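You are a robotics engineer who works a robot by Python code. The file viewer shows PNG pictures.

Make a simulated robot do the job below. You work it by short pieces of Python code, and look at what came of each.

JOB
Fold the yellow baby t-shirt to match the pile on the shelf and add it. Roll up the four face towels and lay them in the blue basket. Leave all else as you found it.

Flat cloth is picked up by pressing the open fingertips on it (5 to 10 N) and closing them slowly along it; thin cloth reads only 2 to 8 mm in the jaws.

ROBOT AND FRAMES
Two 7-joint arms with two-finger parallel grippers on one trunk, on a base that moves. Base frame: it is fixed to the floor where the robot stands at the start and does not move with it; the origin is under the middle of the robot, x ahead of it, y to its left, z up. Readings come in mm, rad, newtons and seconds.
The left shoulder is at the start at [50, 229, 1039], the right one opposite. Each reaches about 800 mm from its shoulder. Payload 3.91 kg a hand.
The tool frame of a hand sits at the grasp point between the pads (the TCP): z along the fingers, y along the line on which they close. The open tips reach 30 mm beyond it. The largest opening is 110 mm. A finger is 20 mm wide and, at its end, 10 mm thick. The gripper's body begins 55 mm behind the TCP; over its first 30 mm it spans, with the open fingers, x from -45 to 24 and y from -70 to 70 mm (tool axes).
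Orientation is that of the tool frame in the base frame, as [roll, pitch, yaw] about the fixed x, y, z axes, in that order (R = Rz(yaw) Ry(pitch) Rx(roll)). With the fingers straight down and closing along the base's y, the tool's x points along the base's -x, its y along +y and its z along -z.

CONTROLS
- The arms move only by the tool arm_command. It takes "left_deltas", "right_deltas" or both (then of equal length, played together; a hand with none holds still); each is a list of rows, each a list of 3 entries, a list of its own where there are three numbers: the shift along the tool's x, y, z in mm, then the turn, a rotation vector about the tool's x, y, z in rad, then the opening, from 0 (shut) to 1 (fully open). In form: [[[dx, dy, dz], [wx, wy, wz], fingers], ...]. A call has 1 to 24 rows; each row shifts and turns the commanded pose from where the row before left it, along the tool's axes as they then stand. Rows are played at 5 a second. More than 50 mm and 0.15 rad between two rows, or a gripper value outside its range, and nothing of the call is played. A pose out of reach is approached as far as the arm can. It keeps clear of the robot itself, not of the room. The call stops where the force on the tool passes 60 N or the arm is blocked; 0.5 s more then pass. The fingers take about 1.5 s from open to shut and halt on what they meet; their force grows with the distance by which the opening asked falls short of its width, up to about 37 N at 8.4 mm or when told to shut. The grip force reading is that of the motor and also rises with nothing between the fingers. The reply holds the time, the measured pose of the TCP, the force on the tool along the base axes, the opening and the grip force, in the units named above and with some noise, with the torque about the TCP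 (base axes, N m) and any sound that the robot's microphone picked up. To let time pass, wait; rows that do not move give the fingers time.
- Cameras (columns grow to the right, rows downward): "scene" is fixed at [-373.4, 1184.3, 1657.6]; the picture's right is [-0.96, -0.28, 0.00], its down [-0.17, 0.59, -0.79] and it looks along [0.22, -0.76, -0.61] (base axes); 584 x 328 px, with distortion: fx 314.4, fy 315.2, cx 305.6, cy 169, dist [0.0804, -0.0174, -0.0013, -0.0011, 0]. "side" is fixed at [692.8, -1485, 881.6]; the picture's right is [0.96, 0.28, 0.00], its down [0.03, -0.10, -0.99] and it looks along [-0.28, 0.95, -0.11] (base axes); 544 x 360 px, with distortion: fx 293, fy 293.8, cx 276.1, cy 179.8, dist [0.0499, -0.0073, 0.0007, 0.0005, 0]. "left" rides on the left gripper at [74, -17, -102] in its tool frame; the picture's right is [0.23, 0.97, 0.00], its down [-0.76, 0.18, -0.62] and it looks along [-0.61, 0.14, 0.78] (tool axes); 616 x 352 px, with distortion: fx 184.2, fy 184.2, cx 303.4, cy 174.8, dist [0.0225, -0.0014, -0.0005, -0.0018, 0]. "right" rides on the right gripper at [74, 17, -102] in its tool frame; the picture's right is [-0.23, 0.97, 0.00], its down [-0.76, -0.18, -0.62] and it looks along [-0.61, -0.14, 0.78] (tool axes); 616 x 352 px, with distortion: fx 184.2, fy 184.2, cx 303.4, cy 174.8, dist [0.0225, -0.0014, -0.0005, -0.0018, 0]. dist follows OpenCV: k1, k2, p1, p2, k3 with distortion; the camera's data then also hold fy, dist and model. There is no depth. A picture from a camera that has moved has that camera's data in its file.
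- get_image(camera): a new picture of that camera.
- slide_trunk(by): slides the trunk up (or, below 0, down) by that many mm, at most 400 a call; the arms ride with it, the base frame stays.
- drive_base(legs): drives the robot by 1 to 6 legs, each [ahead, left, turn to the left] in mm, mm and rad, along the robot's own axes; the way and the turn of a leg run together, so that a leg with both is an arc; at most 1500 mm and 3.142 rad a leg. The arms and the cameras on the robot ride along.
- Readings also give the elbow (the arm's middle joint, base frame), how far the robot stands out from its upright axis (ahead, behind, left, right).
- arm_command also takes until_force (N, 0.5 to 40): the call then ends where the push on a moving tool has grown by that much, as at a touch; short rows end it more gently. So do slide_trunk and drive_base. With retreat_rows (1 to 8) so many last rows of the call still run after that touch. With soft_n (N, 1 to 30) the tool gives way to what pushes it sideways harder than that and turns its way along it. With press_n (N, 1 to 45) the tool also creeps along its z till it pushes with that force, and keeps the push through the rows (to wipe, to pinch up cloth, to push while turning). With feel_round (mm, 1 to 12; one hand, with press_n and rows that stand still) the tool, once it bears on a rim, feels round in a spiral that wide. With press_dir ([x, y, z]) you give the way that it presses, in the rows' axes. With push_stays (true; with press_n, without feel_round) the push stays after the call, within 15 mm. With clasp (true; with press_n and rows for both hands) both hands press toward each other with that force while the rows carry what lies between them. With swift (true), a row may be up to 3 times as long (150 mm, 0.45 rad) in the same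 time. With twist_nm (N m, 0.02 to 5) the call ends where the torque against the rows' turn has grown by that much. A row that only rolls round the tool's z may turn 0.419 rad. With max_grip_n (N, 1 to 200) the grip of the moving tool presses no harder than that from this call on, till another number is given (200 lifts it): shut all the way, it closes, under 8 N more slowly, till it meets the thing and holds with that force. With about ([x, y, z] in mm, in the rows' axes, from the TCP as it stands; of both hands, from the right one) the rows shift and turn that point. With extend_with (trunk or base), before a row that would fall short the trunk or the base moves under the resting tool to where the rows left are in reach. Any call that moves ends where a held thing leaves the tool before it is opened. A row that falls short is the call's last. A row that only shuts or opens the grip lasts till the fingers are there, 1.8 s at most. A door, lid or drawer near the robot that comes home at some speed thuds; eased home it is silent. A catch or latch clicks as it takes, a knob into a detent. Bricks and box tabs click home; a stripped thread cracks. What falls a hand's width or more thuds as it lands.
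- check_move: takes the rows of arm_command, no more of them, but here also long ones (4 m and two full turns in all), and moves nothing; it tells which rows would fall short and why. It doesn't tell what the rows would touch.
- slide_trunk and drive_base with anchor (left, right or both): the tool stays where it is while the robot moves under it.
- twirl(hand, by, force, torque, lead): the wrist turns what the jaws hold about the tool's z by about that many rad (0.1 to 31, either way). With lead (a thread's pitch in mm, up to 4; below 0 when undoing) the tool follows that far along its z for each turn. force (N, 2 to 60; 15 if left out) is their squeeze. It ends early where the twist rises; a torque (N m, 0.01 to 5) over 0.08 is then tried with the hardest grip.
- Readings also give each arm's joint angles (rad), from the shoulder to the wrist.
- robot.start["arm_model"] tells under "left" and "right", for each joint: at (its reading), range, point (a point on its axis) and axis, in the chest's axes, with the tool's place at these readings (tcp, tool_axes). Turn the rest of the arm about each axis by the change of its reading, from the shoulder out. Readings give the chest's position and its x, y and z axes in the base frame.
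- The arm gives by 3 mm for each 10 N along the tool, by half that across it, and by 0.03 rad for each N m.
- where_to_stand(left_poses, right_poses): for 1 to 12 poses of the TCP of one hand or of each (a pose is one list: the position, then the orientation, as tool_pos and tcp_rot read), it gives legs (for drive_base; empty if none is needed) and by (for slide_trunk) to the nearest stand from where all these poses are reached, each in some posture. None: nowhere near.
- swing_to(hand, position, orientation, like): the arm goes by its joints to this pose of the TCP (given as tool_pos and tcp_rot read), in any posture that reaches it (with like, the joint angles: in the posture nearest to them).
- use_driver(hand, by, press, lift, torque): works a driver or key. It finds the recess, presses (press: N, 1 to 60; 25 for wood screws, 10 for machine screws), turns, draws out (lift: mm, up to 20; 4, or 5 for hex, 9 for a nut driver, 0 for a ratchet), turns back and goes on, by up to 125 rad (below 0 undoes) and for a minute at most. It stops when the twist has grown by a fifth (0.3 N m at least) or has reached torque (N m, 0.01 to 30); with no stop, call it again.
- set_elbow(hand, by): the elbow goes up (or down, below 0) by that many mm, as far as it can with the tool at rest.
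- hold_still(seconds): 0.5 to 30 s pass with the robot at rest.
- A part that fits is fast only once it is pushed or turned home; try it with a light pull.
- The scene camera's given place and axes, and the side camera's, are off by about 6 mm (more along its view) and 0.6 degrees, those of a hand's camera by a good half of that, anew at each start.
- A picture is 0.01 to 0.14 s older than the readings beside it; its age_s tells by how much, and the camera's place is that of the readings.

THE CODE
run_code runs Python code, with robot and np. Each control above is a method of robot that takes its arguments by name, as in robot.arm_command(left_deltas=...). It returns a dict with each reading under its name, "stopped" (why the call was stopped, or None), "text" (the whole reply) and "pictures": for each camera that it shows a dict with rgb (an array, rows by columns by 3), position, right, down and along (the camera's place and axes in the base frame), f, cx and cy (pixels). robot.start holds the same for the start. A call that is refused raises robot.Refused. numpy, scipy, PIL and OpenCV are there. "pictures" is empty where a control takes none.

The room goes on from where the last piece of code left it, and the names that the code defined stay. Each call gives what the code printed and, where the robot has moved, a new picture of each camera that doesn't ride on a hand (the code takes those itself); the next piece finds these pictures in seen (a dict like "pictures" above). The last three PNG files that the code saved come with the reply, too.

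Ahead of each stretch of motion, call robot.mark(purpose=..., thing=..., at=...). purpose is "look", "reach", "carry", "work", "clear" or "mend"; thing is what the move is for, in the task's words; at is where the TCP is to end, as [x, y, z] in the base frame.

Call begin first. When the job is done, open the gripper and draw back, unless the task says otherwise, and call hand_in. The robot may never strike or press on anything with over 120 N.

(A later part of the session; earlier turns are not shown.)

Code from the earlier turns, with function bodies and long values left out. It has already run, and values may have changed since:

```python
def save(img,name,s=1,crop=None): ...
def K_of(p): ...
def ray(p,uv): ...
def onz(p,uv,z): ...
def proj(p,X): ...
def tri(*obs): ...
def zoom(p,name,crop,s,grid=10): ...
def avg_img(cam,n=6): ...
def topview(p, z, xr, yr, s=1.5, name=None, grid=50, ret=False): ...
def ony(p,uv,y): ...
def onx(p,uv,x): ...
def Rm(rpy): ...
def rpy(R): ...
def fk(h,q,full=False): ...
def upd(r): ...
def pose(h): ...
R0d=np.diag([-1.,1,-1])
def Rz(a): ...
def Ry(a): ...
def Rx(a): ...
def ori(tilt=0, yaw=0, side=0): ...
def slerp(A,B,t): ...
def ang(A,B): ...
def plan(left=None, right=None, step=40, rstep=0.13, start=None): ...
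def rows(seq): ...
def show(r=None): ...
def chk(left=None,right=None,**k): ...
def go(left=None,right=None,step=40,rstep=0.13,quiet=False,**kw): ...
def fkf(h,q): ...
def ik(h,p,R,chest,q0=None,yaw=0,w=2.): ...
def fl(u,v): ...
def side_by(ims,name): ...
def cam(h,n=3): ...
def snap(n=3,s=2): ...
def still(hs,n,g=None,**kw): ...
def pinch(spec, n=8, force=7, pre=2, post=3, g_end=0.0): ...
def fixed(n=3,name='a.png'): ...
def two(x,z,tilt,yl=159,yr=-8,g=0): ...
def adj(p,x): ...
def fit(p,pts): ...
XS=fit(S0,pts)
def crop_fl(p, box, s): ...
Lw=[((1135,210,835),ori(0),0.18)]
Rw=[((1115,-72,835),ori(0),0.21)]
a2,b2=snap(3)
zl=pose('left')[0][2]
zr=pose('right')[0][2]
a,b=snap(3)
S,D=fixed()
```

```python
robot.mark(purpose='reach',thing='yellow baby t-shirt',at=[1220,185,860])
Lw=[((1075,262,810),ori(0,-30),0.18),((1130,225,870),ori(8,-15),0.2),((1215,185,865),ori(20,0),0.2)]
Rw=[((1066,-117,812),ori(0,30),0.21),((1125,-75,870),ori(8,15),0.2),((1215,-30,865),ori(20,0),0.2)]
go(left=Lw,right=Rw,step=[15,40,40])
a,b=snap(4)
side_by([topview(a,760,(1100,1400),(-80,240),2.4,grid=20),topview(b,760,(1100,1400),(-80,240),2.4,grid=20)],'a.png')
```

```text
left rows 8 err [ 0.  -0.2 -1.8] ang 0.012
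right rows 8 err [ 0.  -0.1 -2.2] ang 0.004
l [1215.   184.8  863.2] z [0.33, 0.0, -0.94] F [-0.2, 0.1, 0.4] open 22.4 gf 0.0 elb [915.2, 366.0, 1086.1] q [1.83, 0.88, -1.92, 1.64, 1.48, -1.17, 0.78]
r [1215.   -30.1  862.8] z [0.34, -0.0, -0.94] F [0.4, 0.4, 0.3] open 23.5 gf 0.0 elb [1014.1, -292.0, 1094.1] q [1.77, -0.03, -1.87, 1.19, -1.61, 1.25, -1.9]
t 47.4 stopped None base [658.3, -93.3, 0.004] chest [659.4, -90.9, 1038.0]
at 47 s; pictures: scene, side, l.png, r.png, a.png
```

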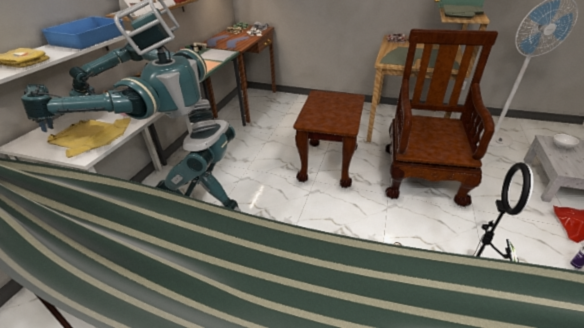

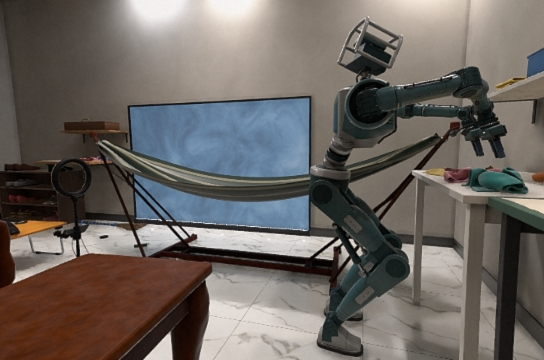

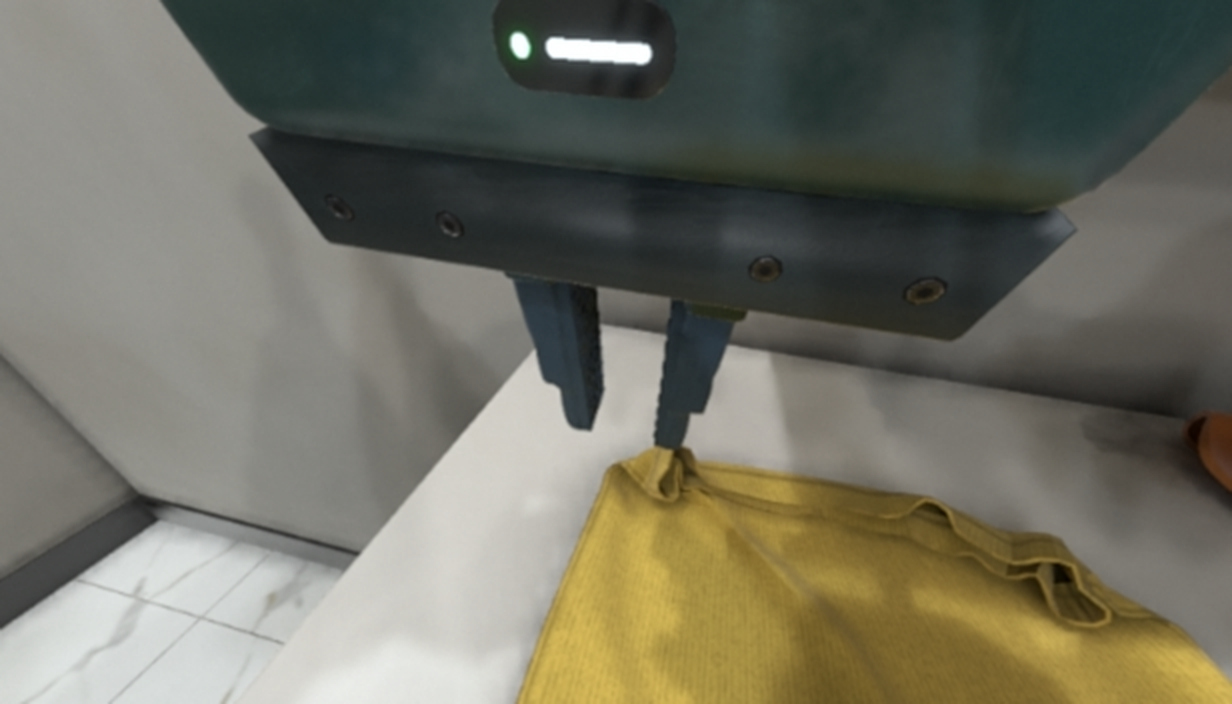

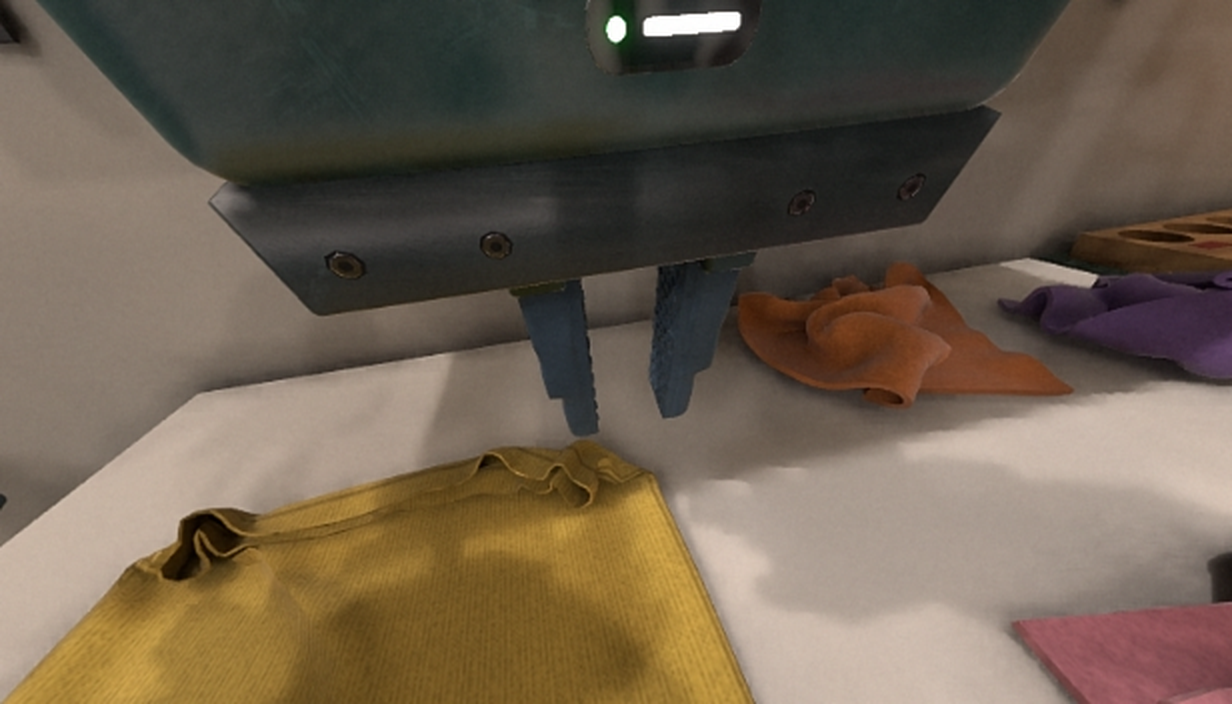

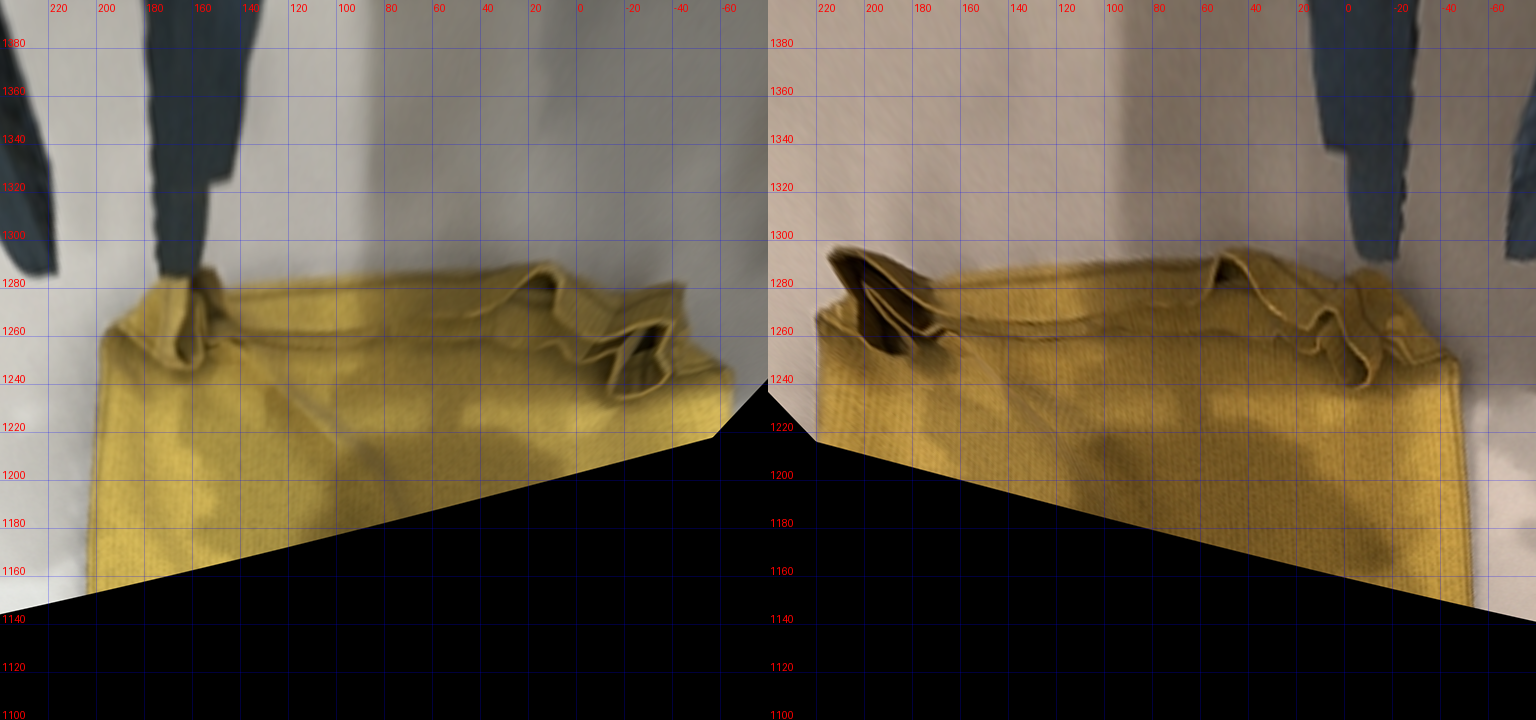

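```python
print(tri((a,fl(668,449)),(b,fl(205,511))),tri((a,fl(668,500)),(b,fl(178,579))),tri((a,fl(1095,626)),(b,fl(585,506))),tri((a,fl(928,499)),(b,fl(492,453))))
def tcp_for_tip(tip,R): return np.array(tip,float)-30*R[:,2]
def low(R,op=0):
    # height of the TCP above the lowest fingertip corner
    return -min((R@np.array([sx*10,sy*(op/2+10),30]))[2] for sx in (-1,1) for sy in (-1,1))
print(low(ori(0)),low(ori(15)),low(ori(20)))
robot.mark(purpose='mend',thing='hem of the yellow baby t-shirt',at=[1300,185,790])
chk(left=[((1208,158,793),ori(12)),((1303,185,793),ori(12))],right=[((1200,-5,793),ori(18)),((1298,-30,793),ori(18))])
```

```text
(array([1258.9,  165.6,  790.1]), [2.9, 2.9]) (array([1232. ,  161.9,  782.7]), [1.8, 1.8]) (array([1223.9,   -6.9,  778.3]), [0.8, 0.8]) (array([1263.2,   37.6,  787. ]), [0.9, 0.9])
30.0 31.565965239697253 31.610980056833935
every row is in reach
at 47 s; pictures: scene, side
```

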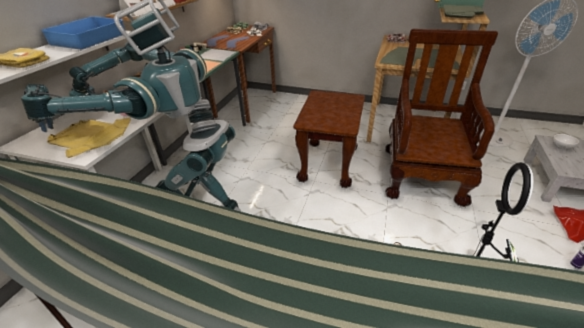

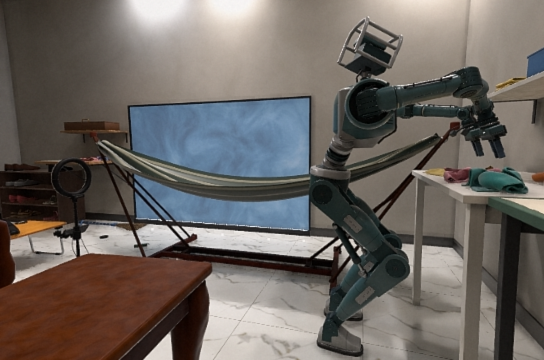

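```python
go(left=[((1192,160,815),ori(13),0.12),((1192,160,792),ori(12),0.12),((1250,168,792),ori(12)),((1303,186,792),ori(12))],
   right=[((1184,-8,815),ori(18),0.12),((1184,-8,792.5),ori(18),0.12),((1245,-15,792.5),ori(18)),((1298,-32,792.5),ori(18))],step=[30,10,11,11])
a,b=snap(3)
side_by([topview(a,758,(1150,1420),(-80,240),2.4,grid=20),topview(b,758,(1150,1420),(-80,240),2.4,grid=20)],'a.png')
```

```text
left rows 18 err [-0.3 -0.2  0.5] ang 0.011
right rows 18 err [-0.6 -0.2  0.5] ang 0.003
l [1302.7  185.8  792.5] z [0.22, -0.0, -0.98] F [-0.3, -0.2, 0.3] open 13.0 gf 0.0 elb [984.0, 282.0, 1043.1] q [1.62, 0.54, -1.9, 0.98, 1.69, -1.14, 0.44]
r [1297.4  -32.2  793. ] z [0.31, 0.0, -0.95] F [0.0, 0.2, -0.2] open 13.2 gf 0.1 elb [998.9, -208.1, 1016.0] q [1.52, -0.3, -1.87, 0.4, -1.54, 1.18, -2.39]
t 51.5 stopped None base [658.3, -93.3, 0.004] chest [659.2, -91.0, 1037.4]
at 52 s; pictures: scene, side, l.png, r.png, a.png
```

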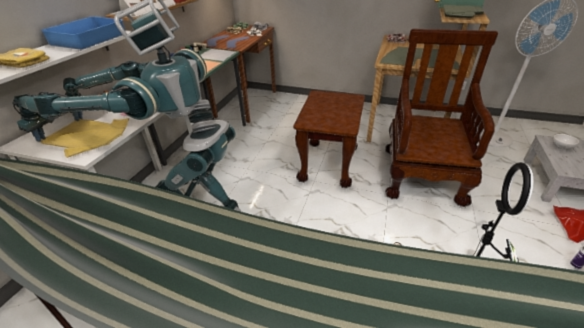

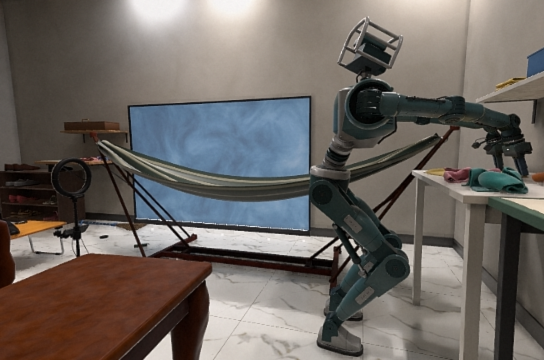

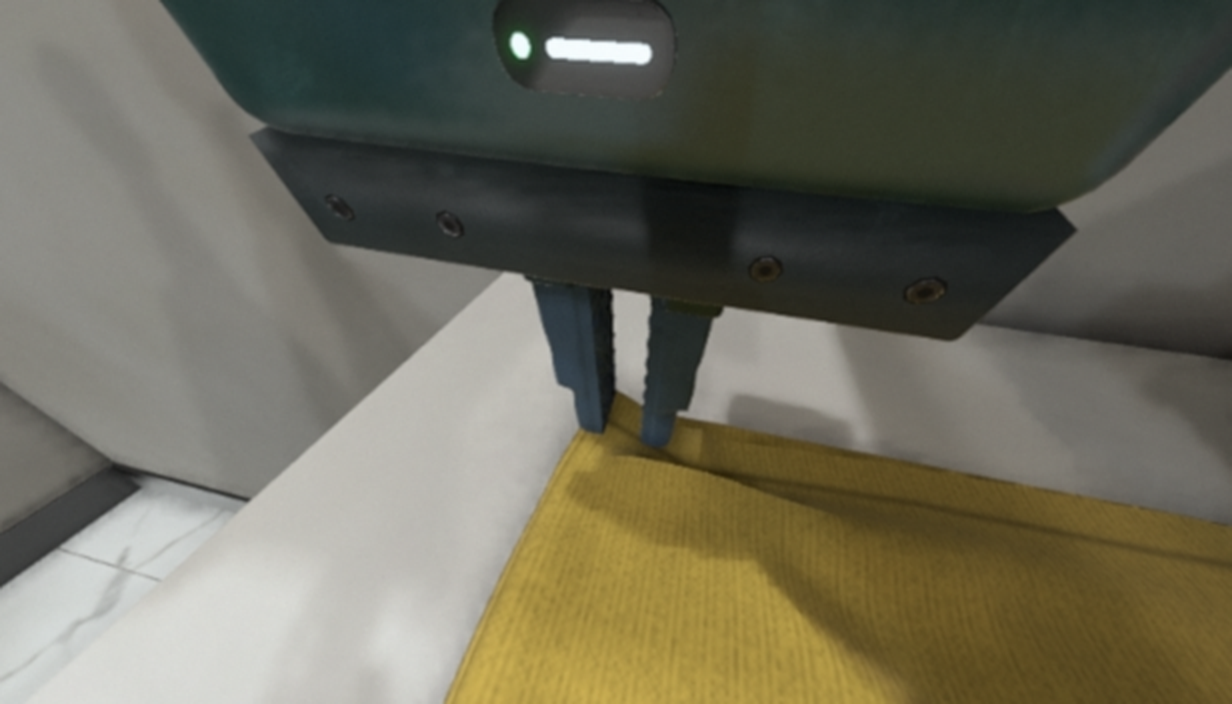

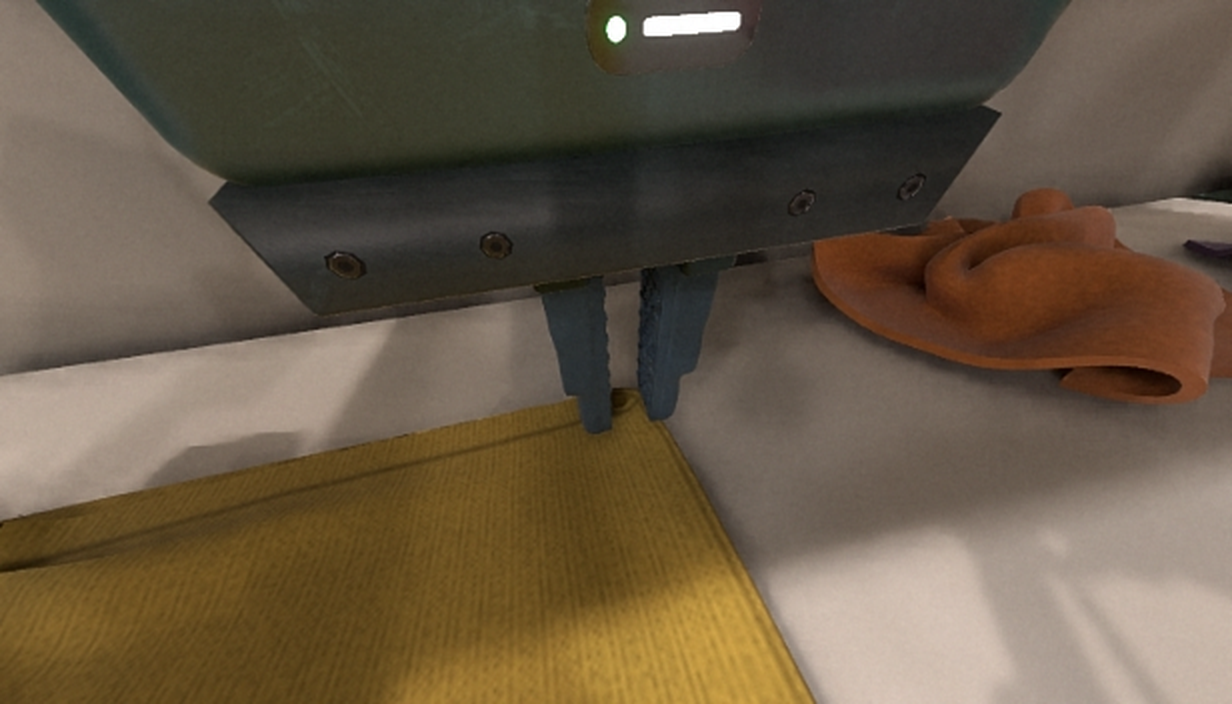

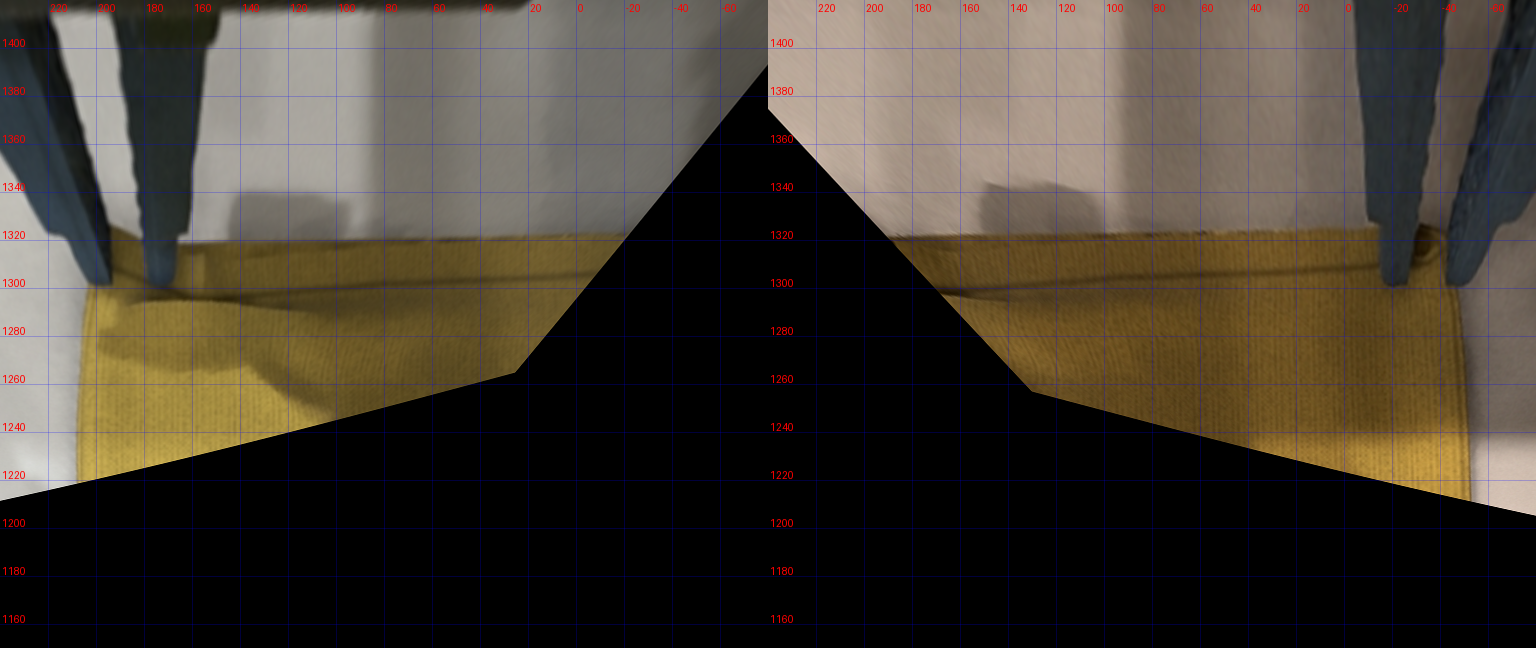

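```python
go(left=[((1320,192,794),ori(13)),((1322,194,812),ori(13))],right=[((1310,-36,794),ori(22)),((1310,-38,812),ori(22))],step=10,quiet=True)
robot.mark(purpose='reach',thing='sleeve of the yellow baby t-shirt',at=[1068,266,790])
Lw=[((1250,215,850),ori(10,-3),0.18),((1062,258,850),ori(0,-15),0.2)]
Rw=[((1230,-90,880),ori(18,8),0.4),((1030,-215,985),ori(8,30),0.7)]
go(left=Lw,right=Rw,step=42)
a,b=snap(3)
side_by([topview(a,758,(960,1160),(110,310),3.5,grid=20),topview(b,758,(940,1400),(-180,320),1.5)],'a.png')
```

```text
left rows 10 err [ 0.6  0.6 -0.2] ang 0.01
right rows 10 err [-0.1 -0.6 -0.2] ang 0.009
l [1062.6  258.6  849.8] z [0.0, 0.01, -1.0] F [0.0, -0.3, 0.3] open 22.2 gf 0.0 elb [816.1, 429.0, 1064.9] q [1.87, 1.27, -1.92, 1.96, 1.62, -1.48, 0.41]
r [1029.9 -215.6  984.8] z [0.12, 0.08, -0.99] F [0.4, 0.1, 0.1] open 77.0 gf 0.0 elb [919.1, -517.0, 1157.1] q [2.09, 0.75, -1.68, 2.1, -1.22, 1.49, -2.33]
t 55.4 stopped None base [658.3, -93.3, 0.004] chest [659.6, -90.9, 1039.0]
at 55 s; pictures: scene, side, l.png, r.png, a.png
```

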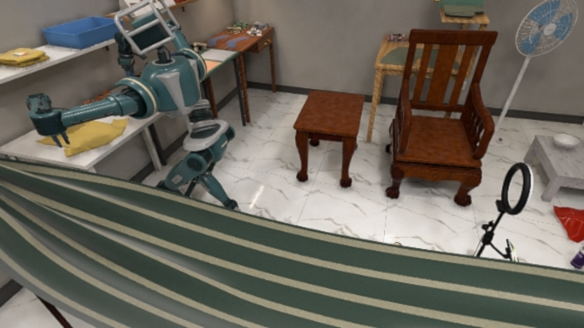

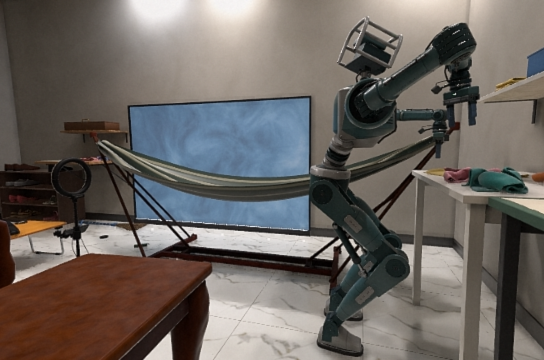

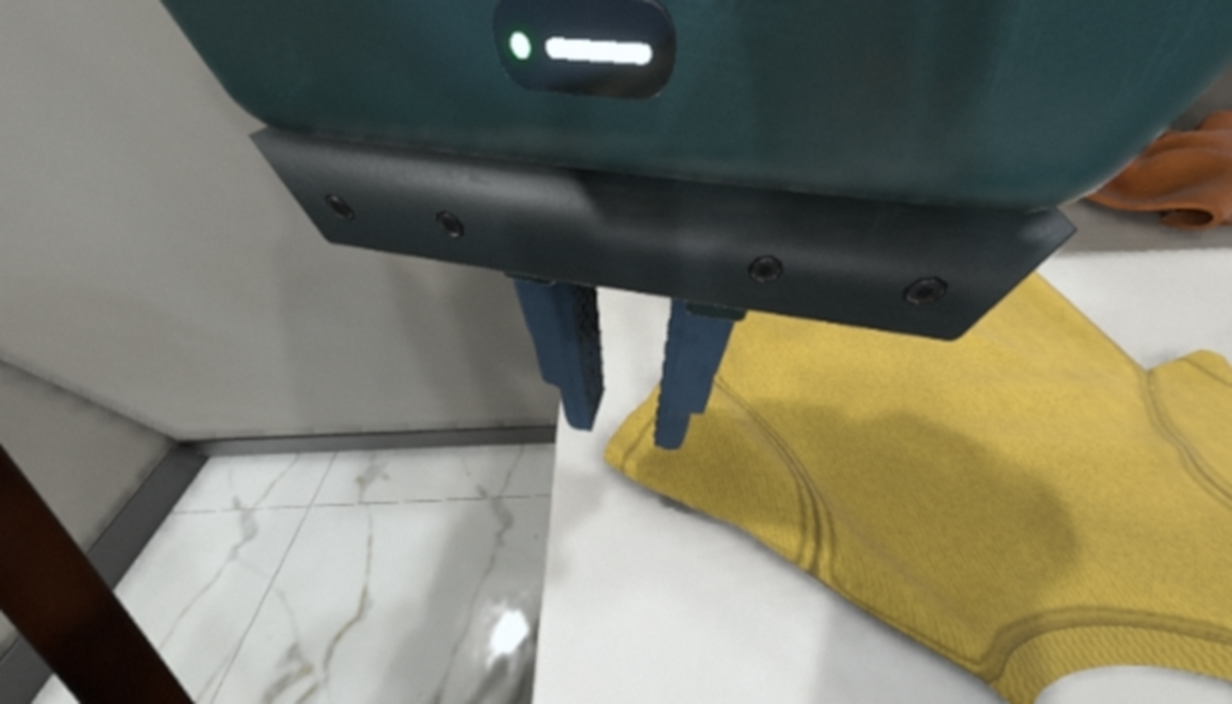

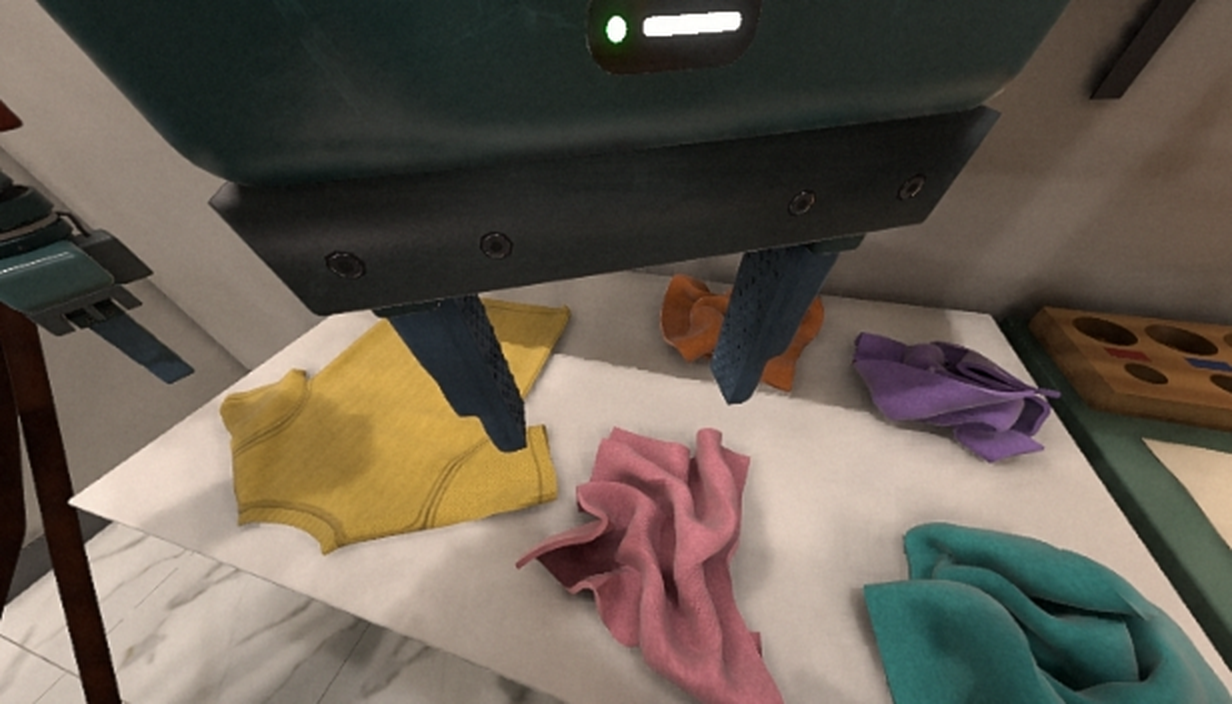

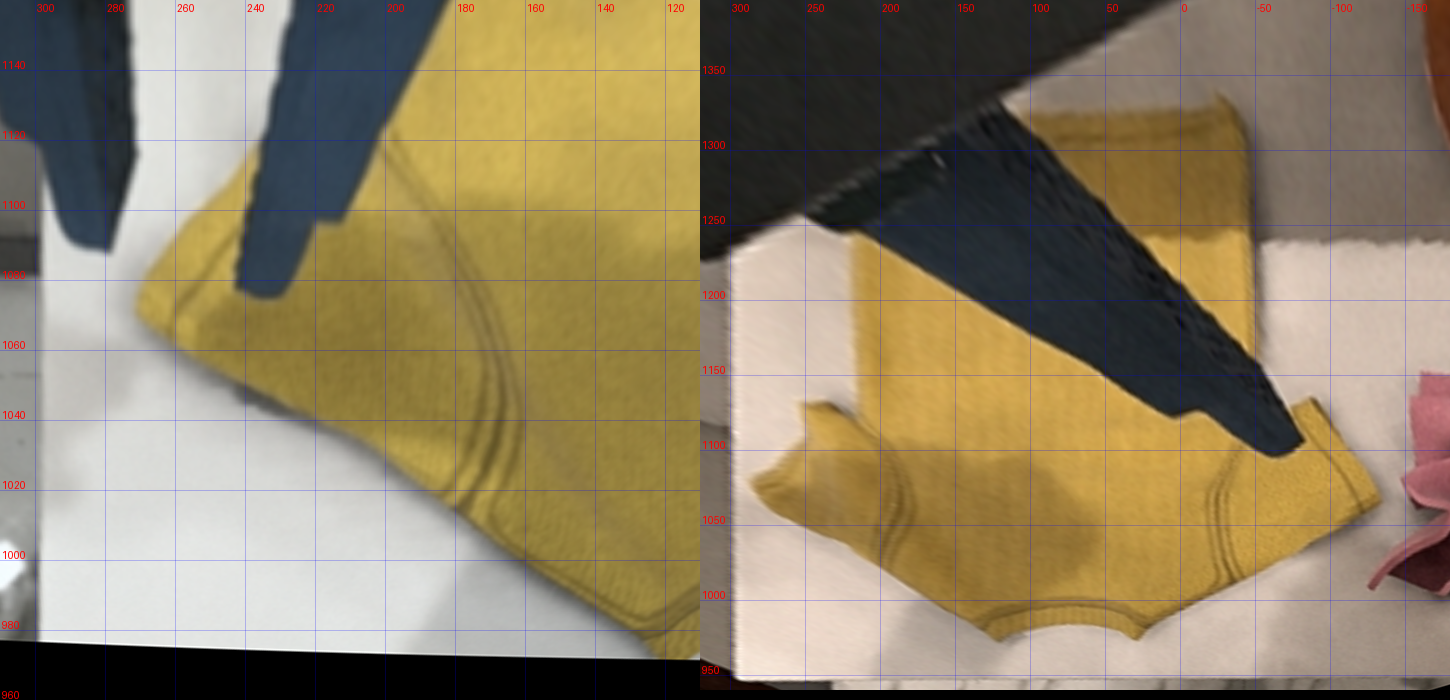

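```python
robot.mark(purpose='work',thing='sleeve of the yellow baby t-shirt',at=[1073,50,800])
go(left=[((1078,243,791),ori(0,-25),0.2)],step=20,quiet=True)
r=pinch({'left':-9},n=5,force=6,pre=6,post=5)
a=cam('left',2);save(a['rgb'][::-1,::-1],'l.png',2)
```

```text
l [1074.8  235.4  785.9] z [0.0, 0.01, -1.0] F [0.4, 1.4, 7.0] open 1.8 gf 37.4 elb [849.1, 415.0, 1057.0] q [1.76, 1.16, -2.0, 1.92, 1.55, -1.3, 0.31]
r [1029.7 -215.6  985. ] z [0.12, 0.07, -0.99] F [-0.1, -0.2, -0.1] open 77.0 gf 0.1 elb [919.1, -517.0, 1157.1] q [2.09, 0.75, -1.68, 2.1, -1.22, 1.49, -2.33]
t 60.5 stopped None base [658.4, -93.3, 0.004] chest [658.8, -90.9, 1038.9]
at 61 s; pictures: scene, side, l.png
```

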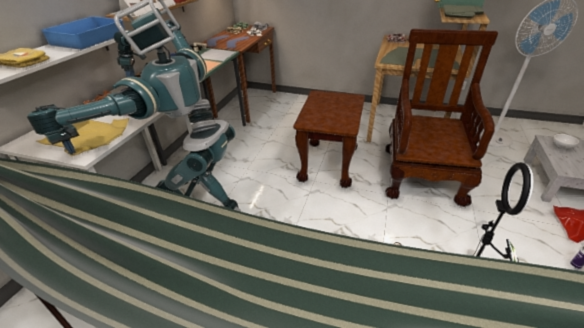

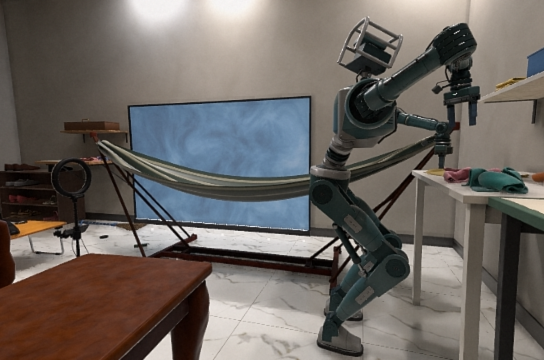

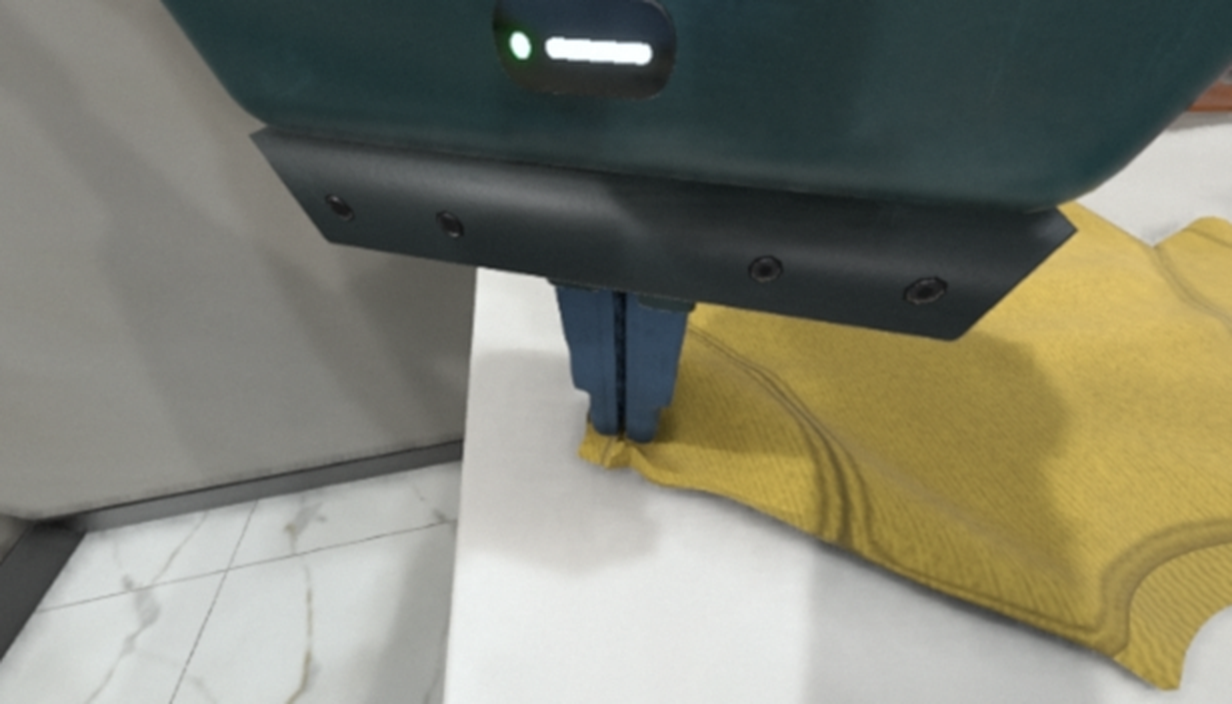

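```python
def tipw(tip,R,g=None): return (tcp_for_tip(tip,R),R,g)
def oriL(yaw,side,tilt=0): return Rx(side)@Rz(yaw)@Ry(-tilt)@R0d
Lw=[tipw((1075,230,772),oriL(-24,0)),tipw((1075,212,800),oriL(-17,3)),tipw((1075,180,822),oriL(-7,9)),tipw((1075,140,827),oriL(3,16)),tipw((1075,100,808),oriL(13,23)),tipw((1076,68,776),oriL(22,30))]
chk(left=Lw)
go(left=Lw,step=16)
a,b=snap(3);S=avg_img('scene',3)
side_by([topview(adj(S,XS),762,(940,1400),(-180,320),1.5),topview(b,762,(940,1400),(-180,320),1.5)],'a.png')
```

```text
every row is in reach
left rows 18 err [-1.7 -0.2 -1.9] ang 0.006
l [1074.3   52.8  800.1] z [0.0, 0.5, -0.87] F [-0.1, 0.2, 0.5] open 1.5 gf 36.7 elb [1003.9, 226.9, 1082.9] q [1.75, 0.35, -2.01, 1.79, 1.57, -1.67, 1.78]
r [1029.9 -215.3  984.9] z [0.12, 0.07, -0.99] F [0.0, 0.2, 0.0] open 77.0 gf 0.0 elb [919.1, -517.0, 1157.1] q [2.09, 0.75, -1.68, 2.1, -1.22, 1.49, -2.33]
t 64.6 stopped None base [658.3, -93.3, 0.004] chest [659.1, -90.7, 1038.8]
at 65 s; pictures: scene, side, l.png, r.png, a.png
```

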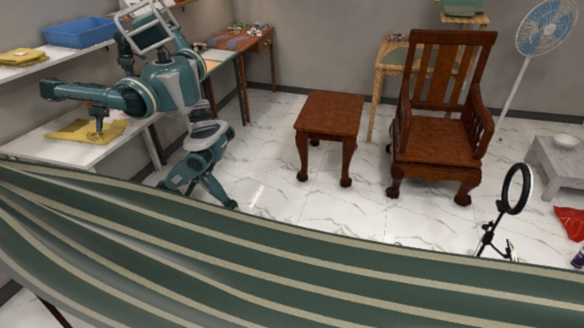

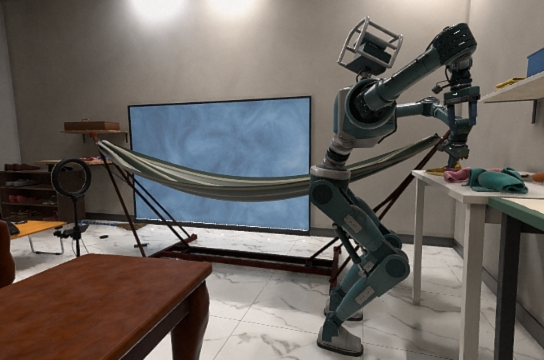

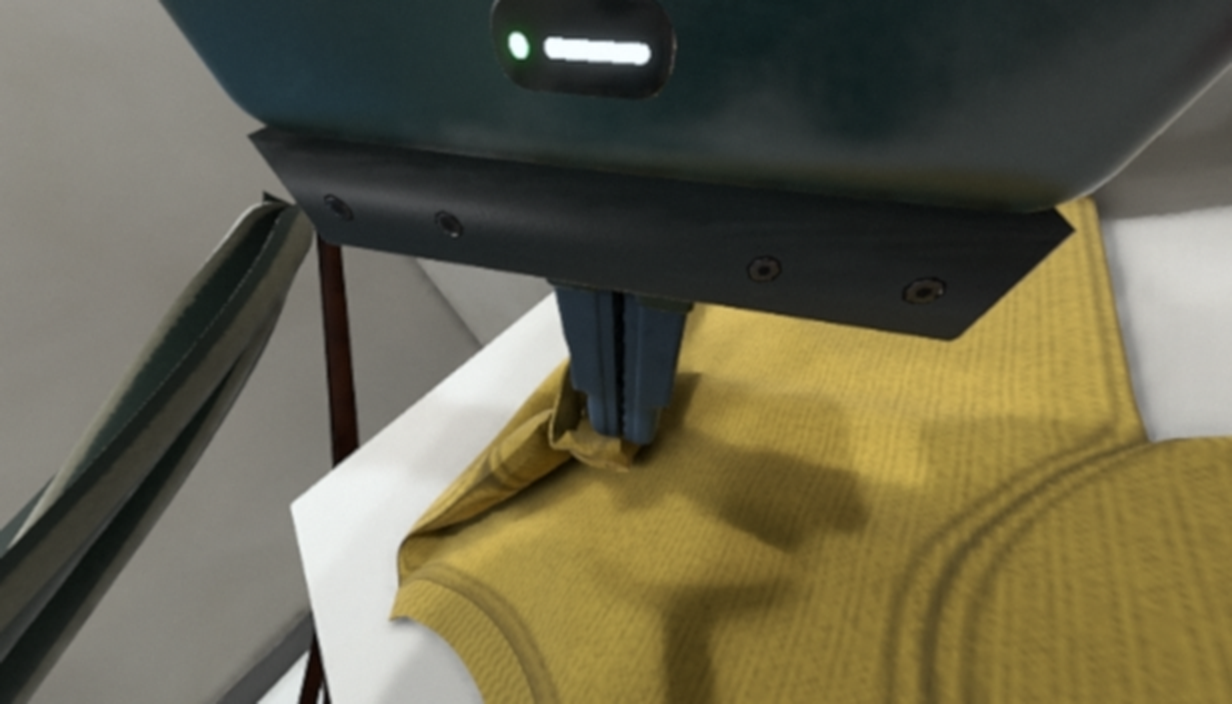

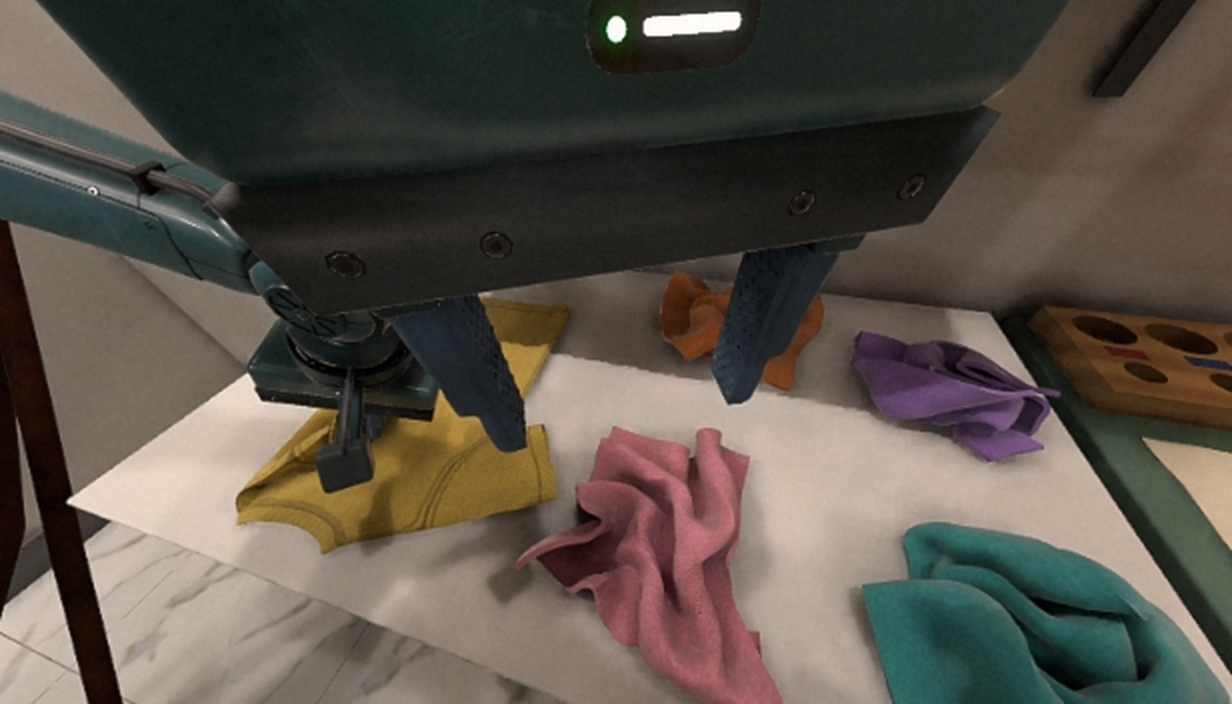

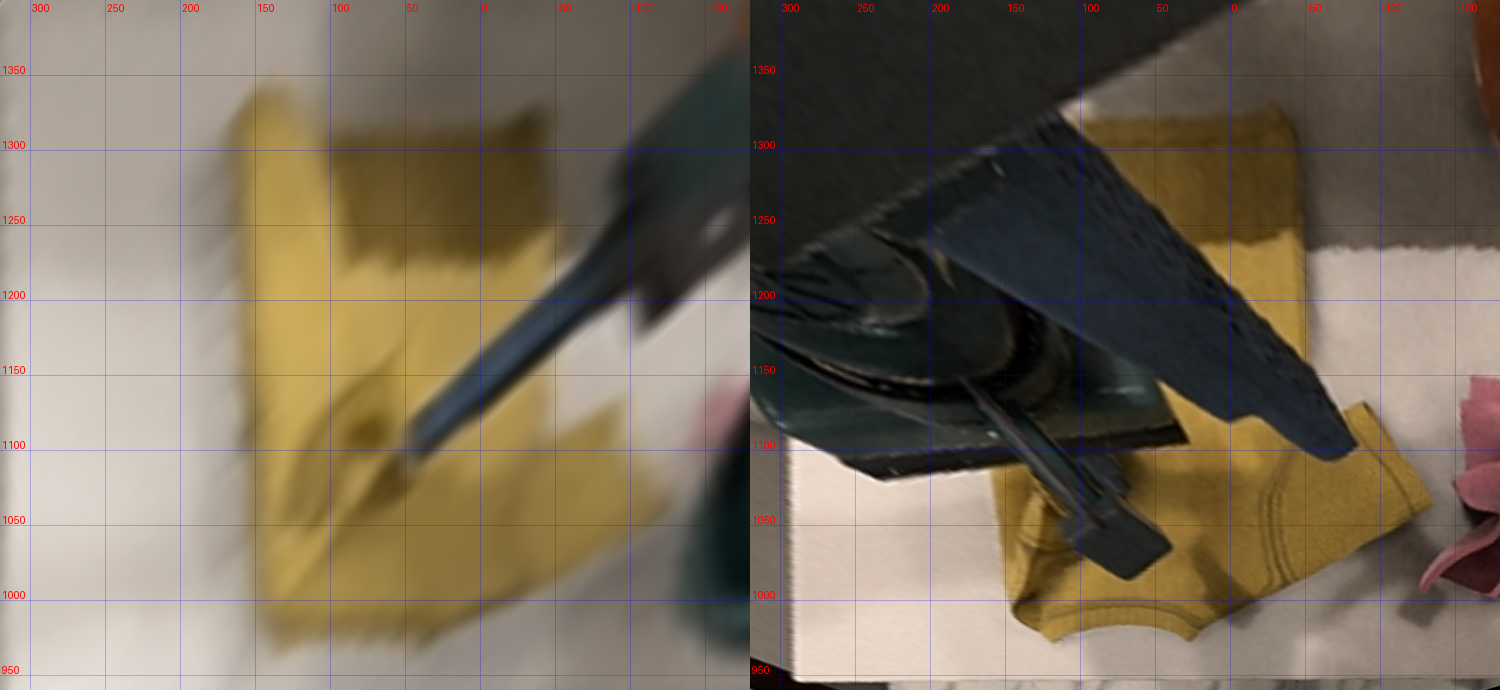

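```python
robot.mark(purpose='clear',thing='sleeve of the yellow baby t-shirt',at=[1110,110,930])
Lw=[tipw((1076,64,769),oriL(22,30),0),tipw((1076,60,770),oriL(22,30),0.1),tipw((1076,52,776),oriL(22,30),0.16),tipw((1078,40,805),oriL(20,26),0.2),((1085,70,890),oriL(8,10),0.5),((1100,120,950),ori(5,0),0.7)]
go(left=Lw,step=[5,2,4,15,35,35])
a,b=snap(3)
side_by([topview(a,762,(940,1400),(-180,320),1.5),topview(b,762,(940,1400),(-180,320),1.5)],'a.png')
```

```text
left rows 17 err [-0.2 -0.5  0.6] ang 0.006
l [1099.8  119.5  950.6] z [0.08, -0.0, -1.0] F [-0.3, 0.0, 0.6] open 77.0 gf 0.0 elb [909.1, 363.0, 1115.2] q [1.95, 0.87, -1.71, 1.9, 1.78, -1.59, 1.0]
r [1030.  -215.5  984.8] z [0.12, 0.08, -0.99] F [0.3, 0.2, 0.0] open 77.0 gf 0.1 elb [918.9, -517.1, 1156.0] q [2.1, 0.75, -1.68, 2.1, -1.22, 1.5, -2.33]
t 68.6 stopped None base [658.3, -93.3, 0.004] chest [659.6, -90.8, 1038.3]
at 69 s; pictures: scene, side, l.png, r.png, a.png
```

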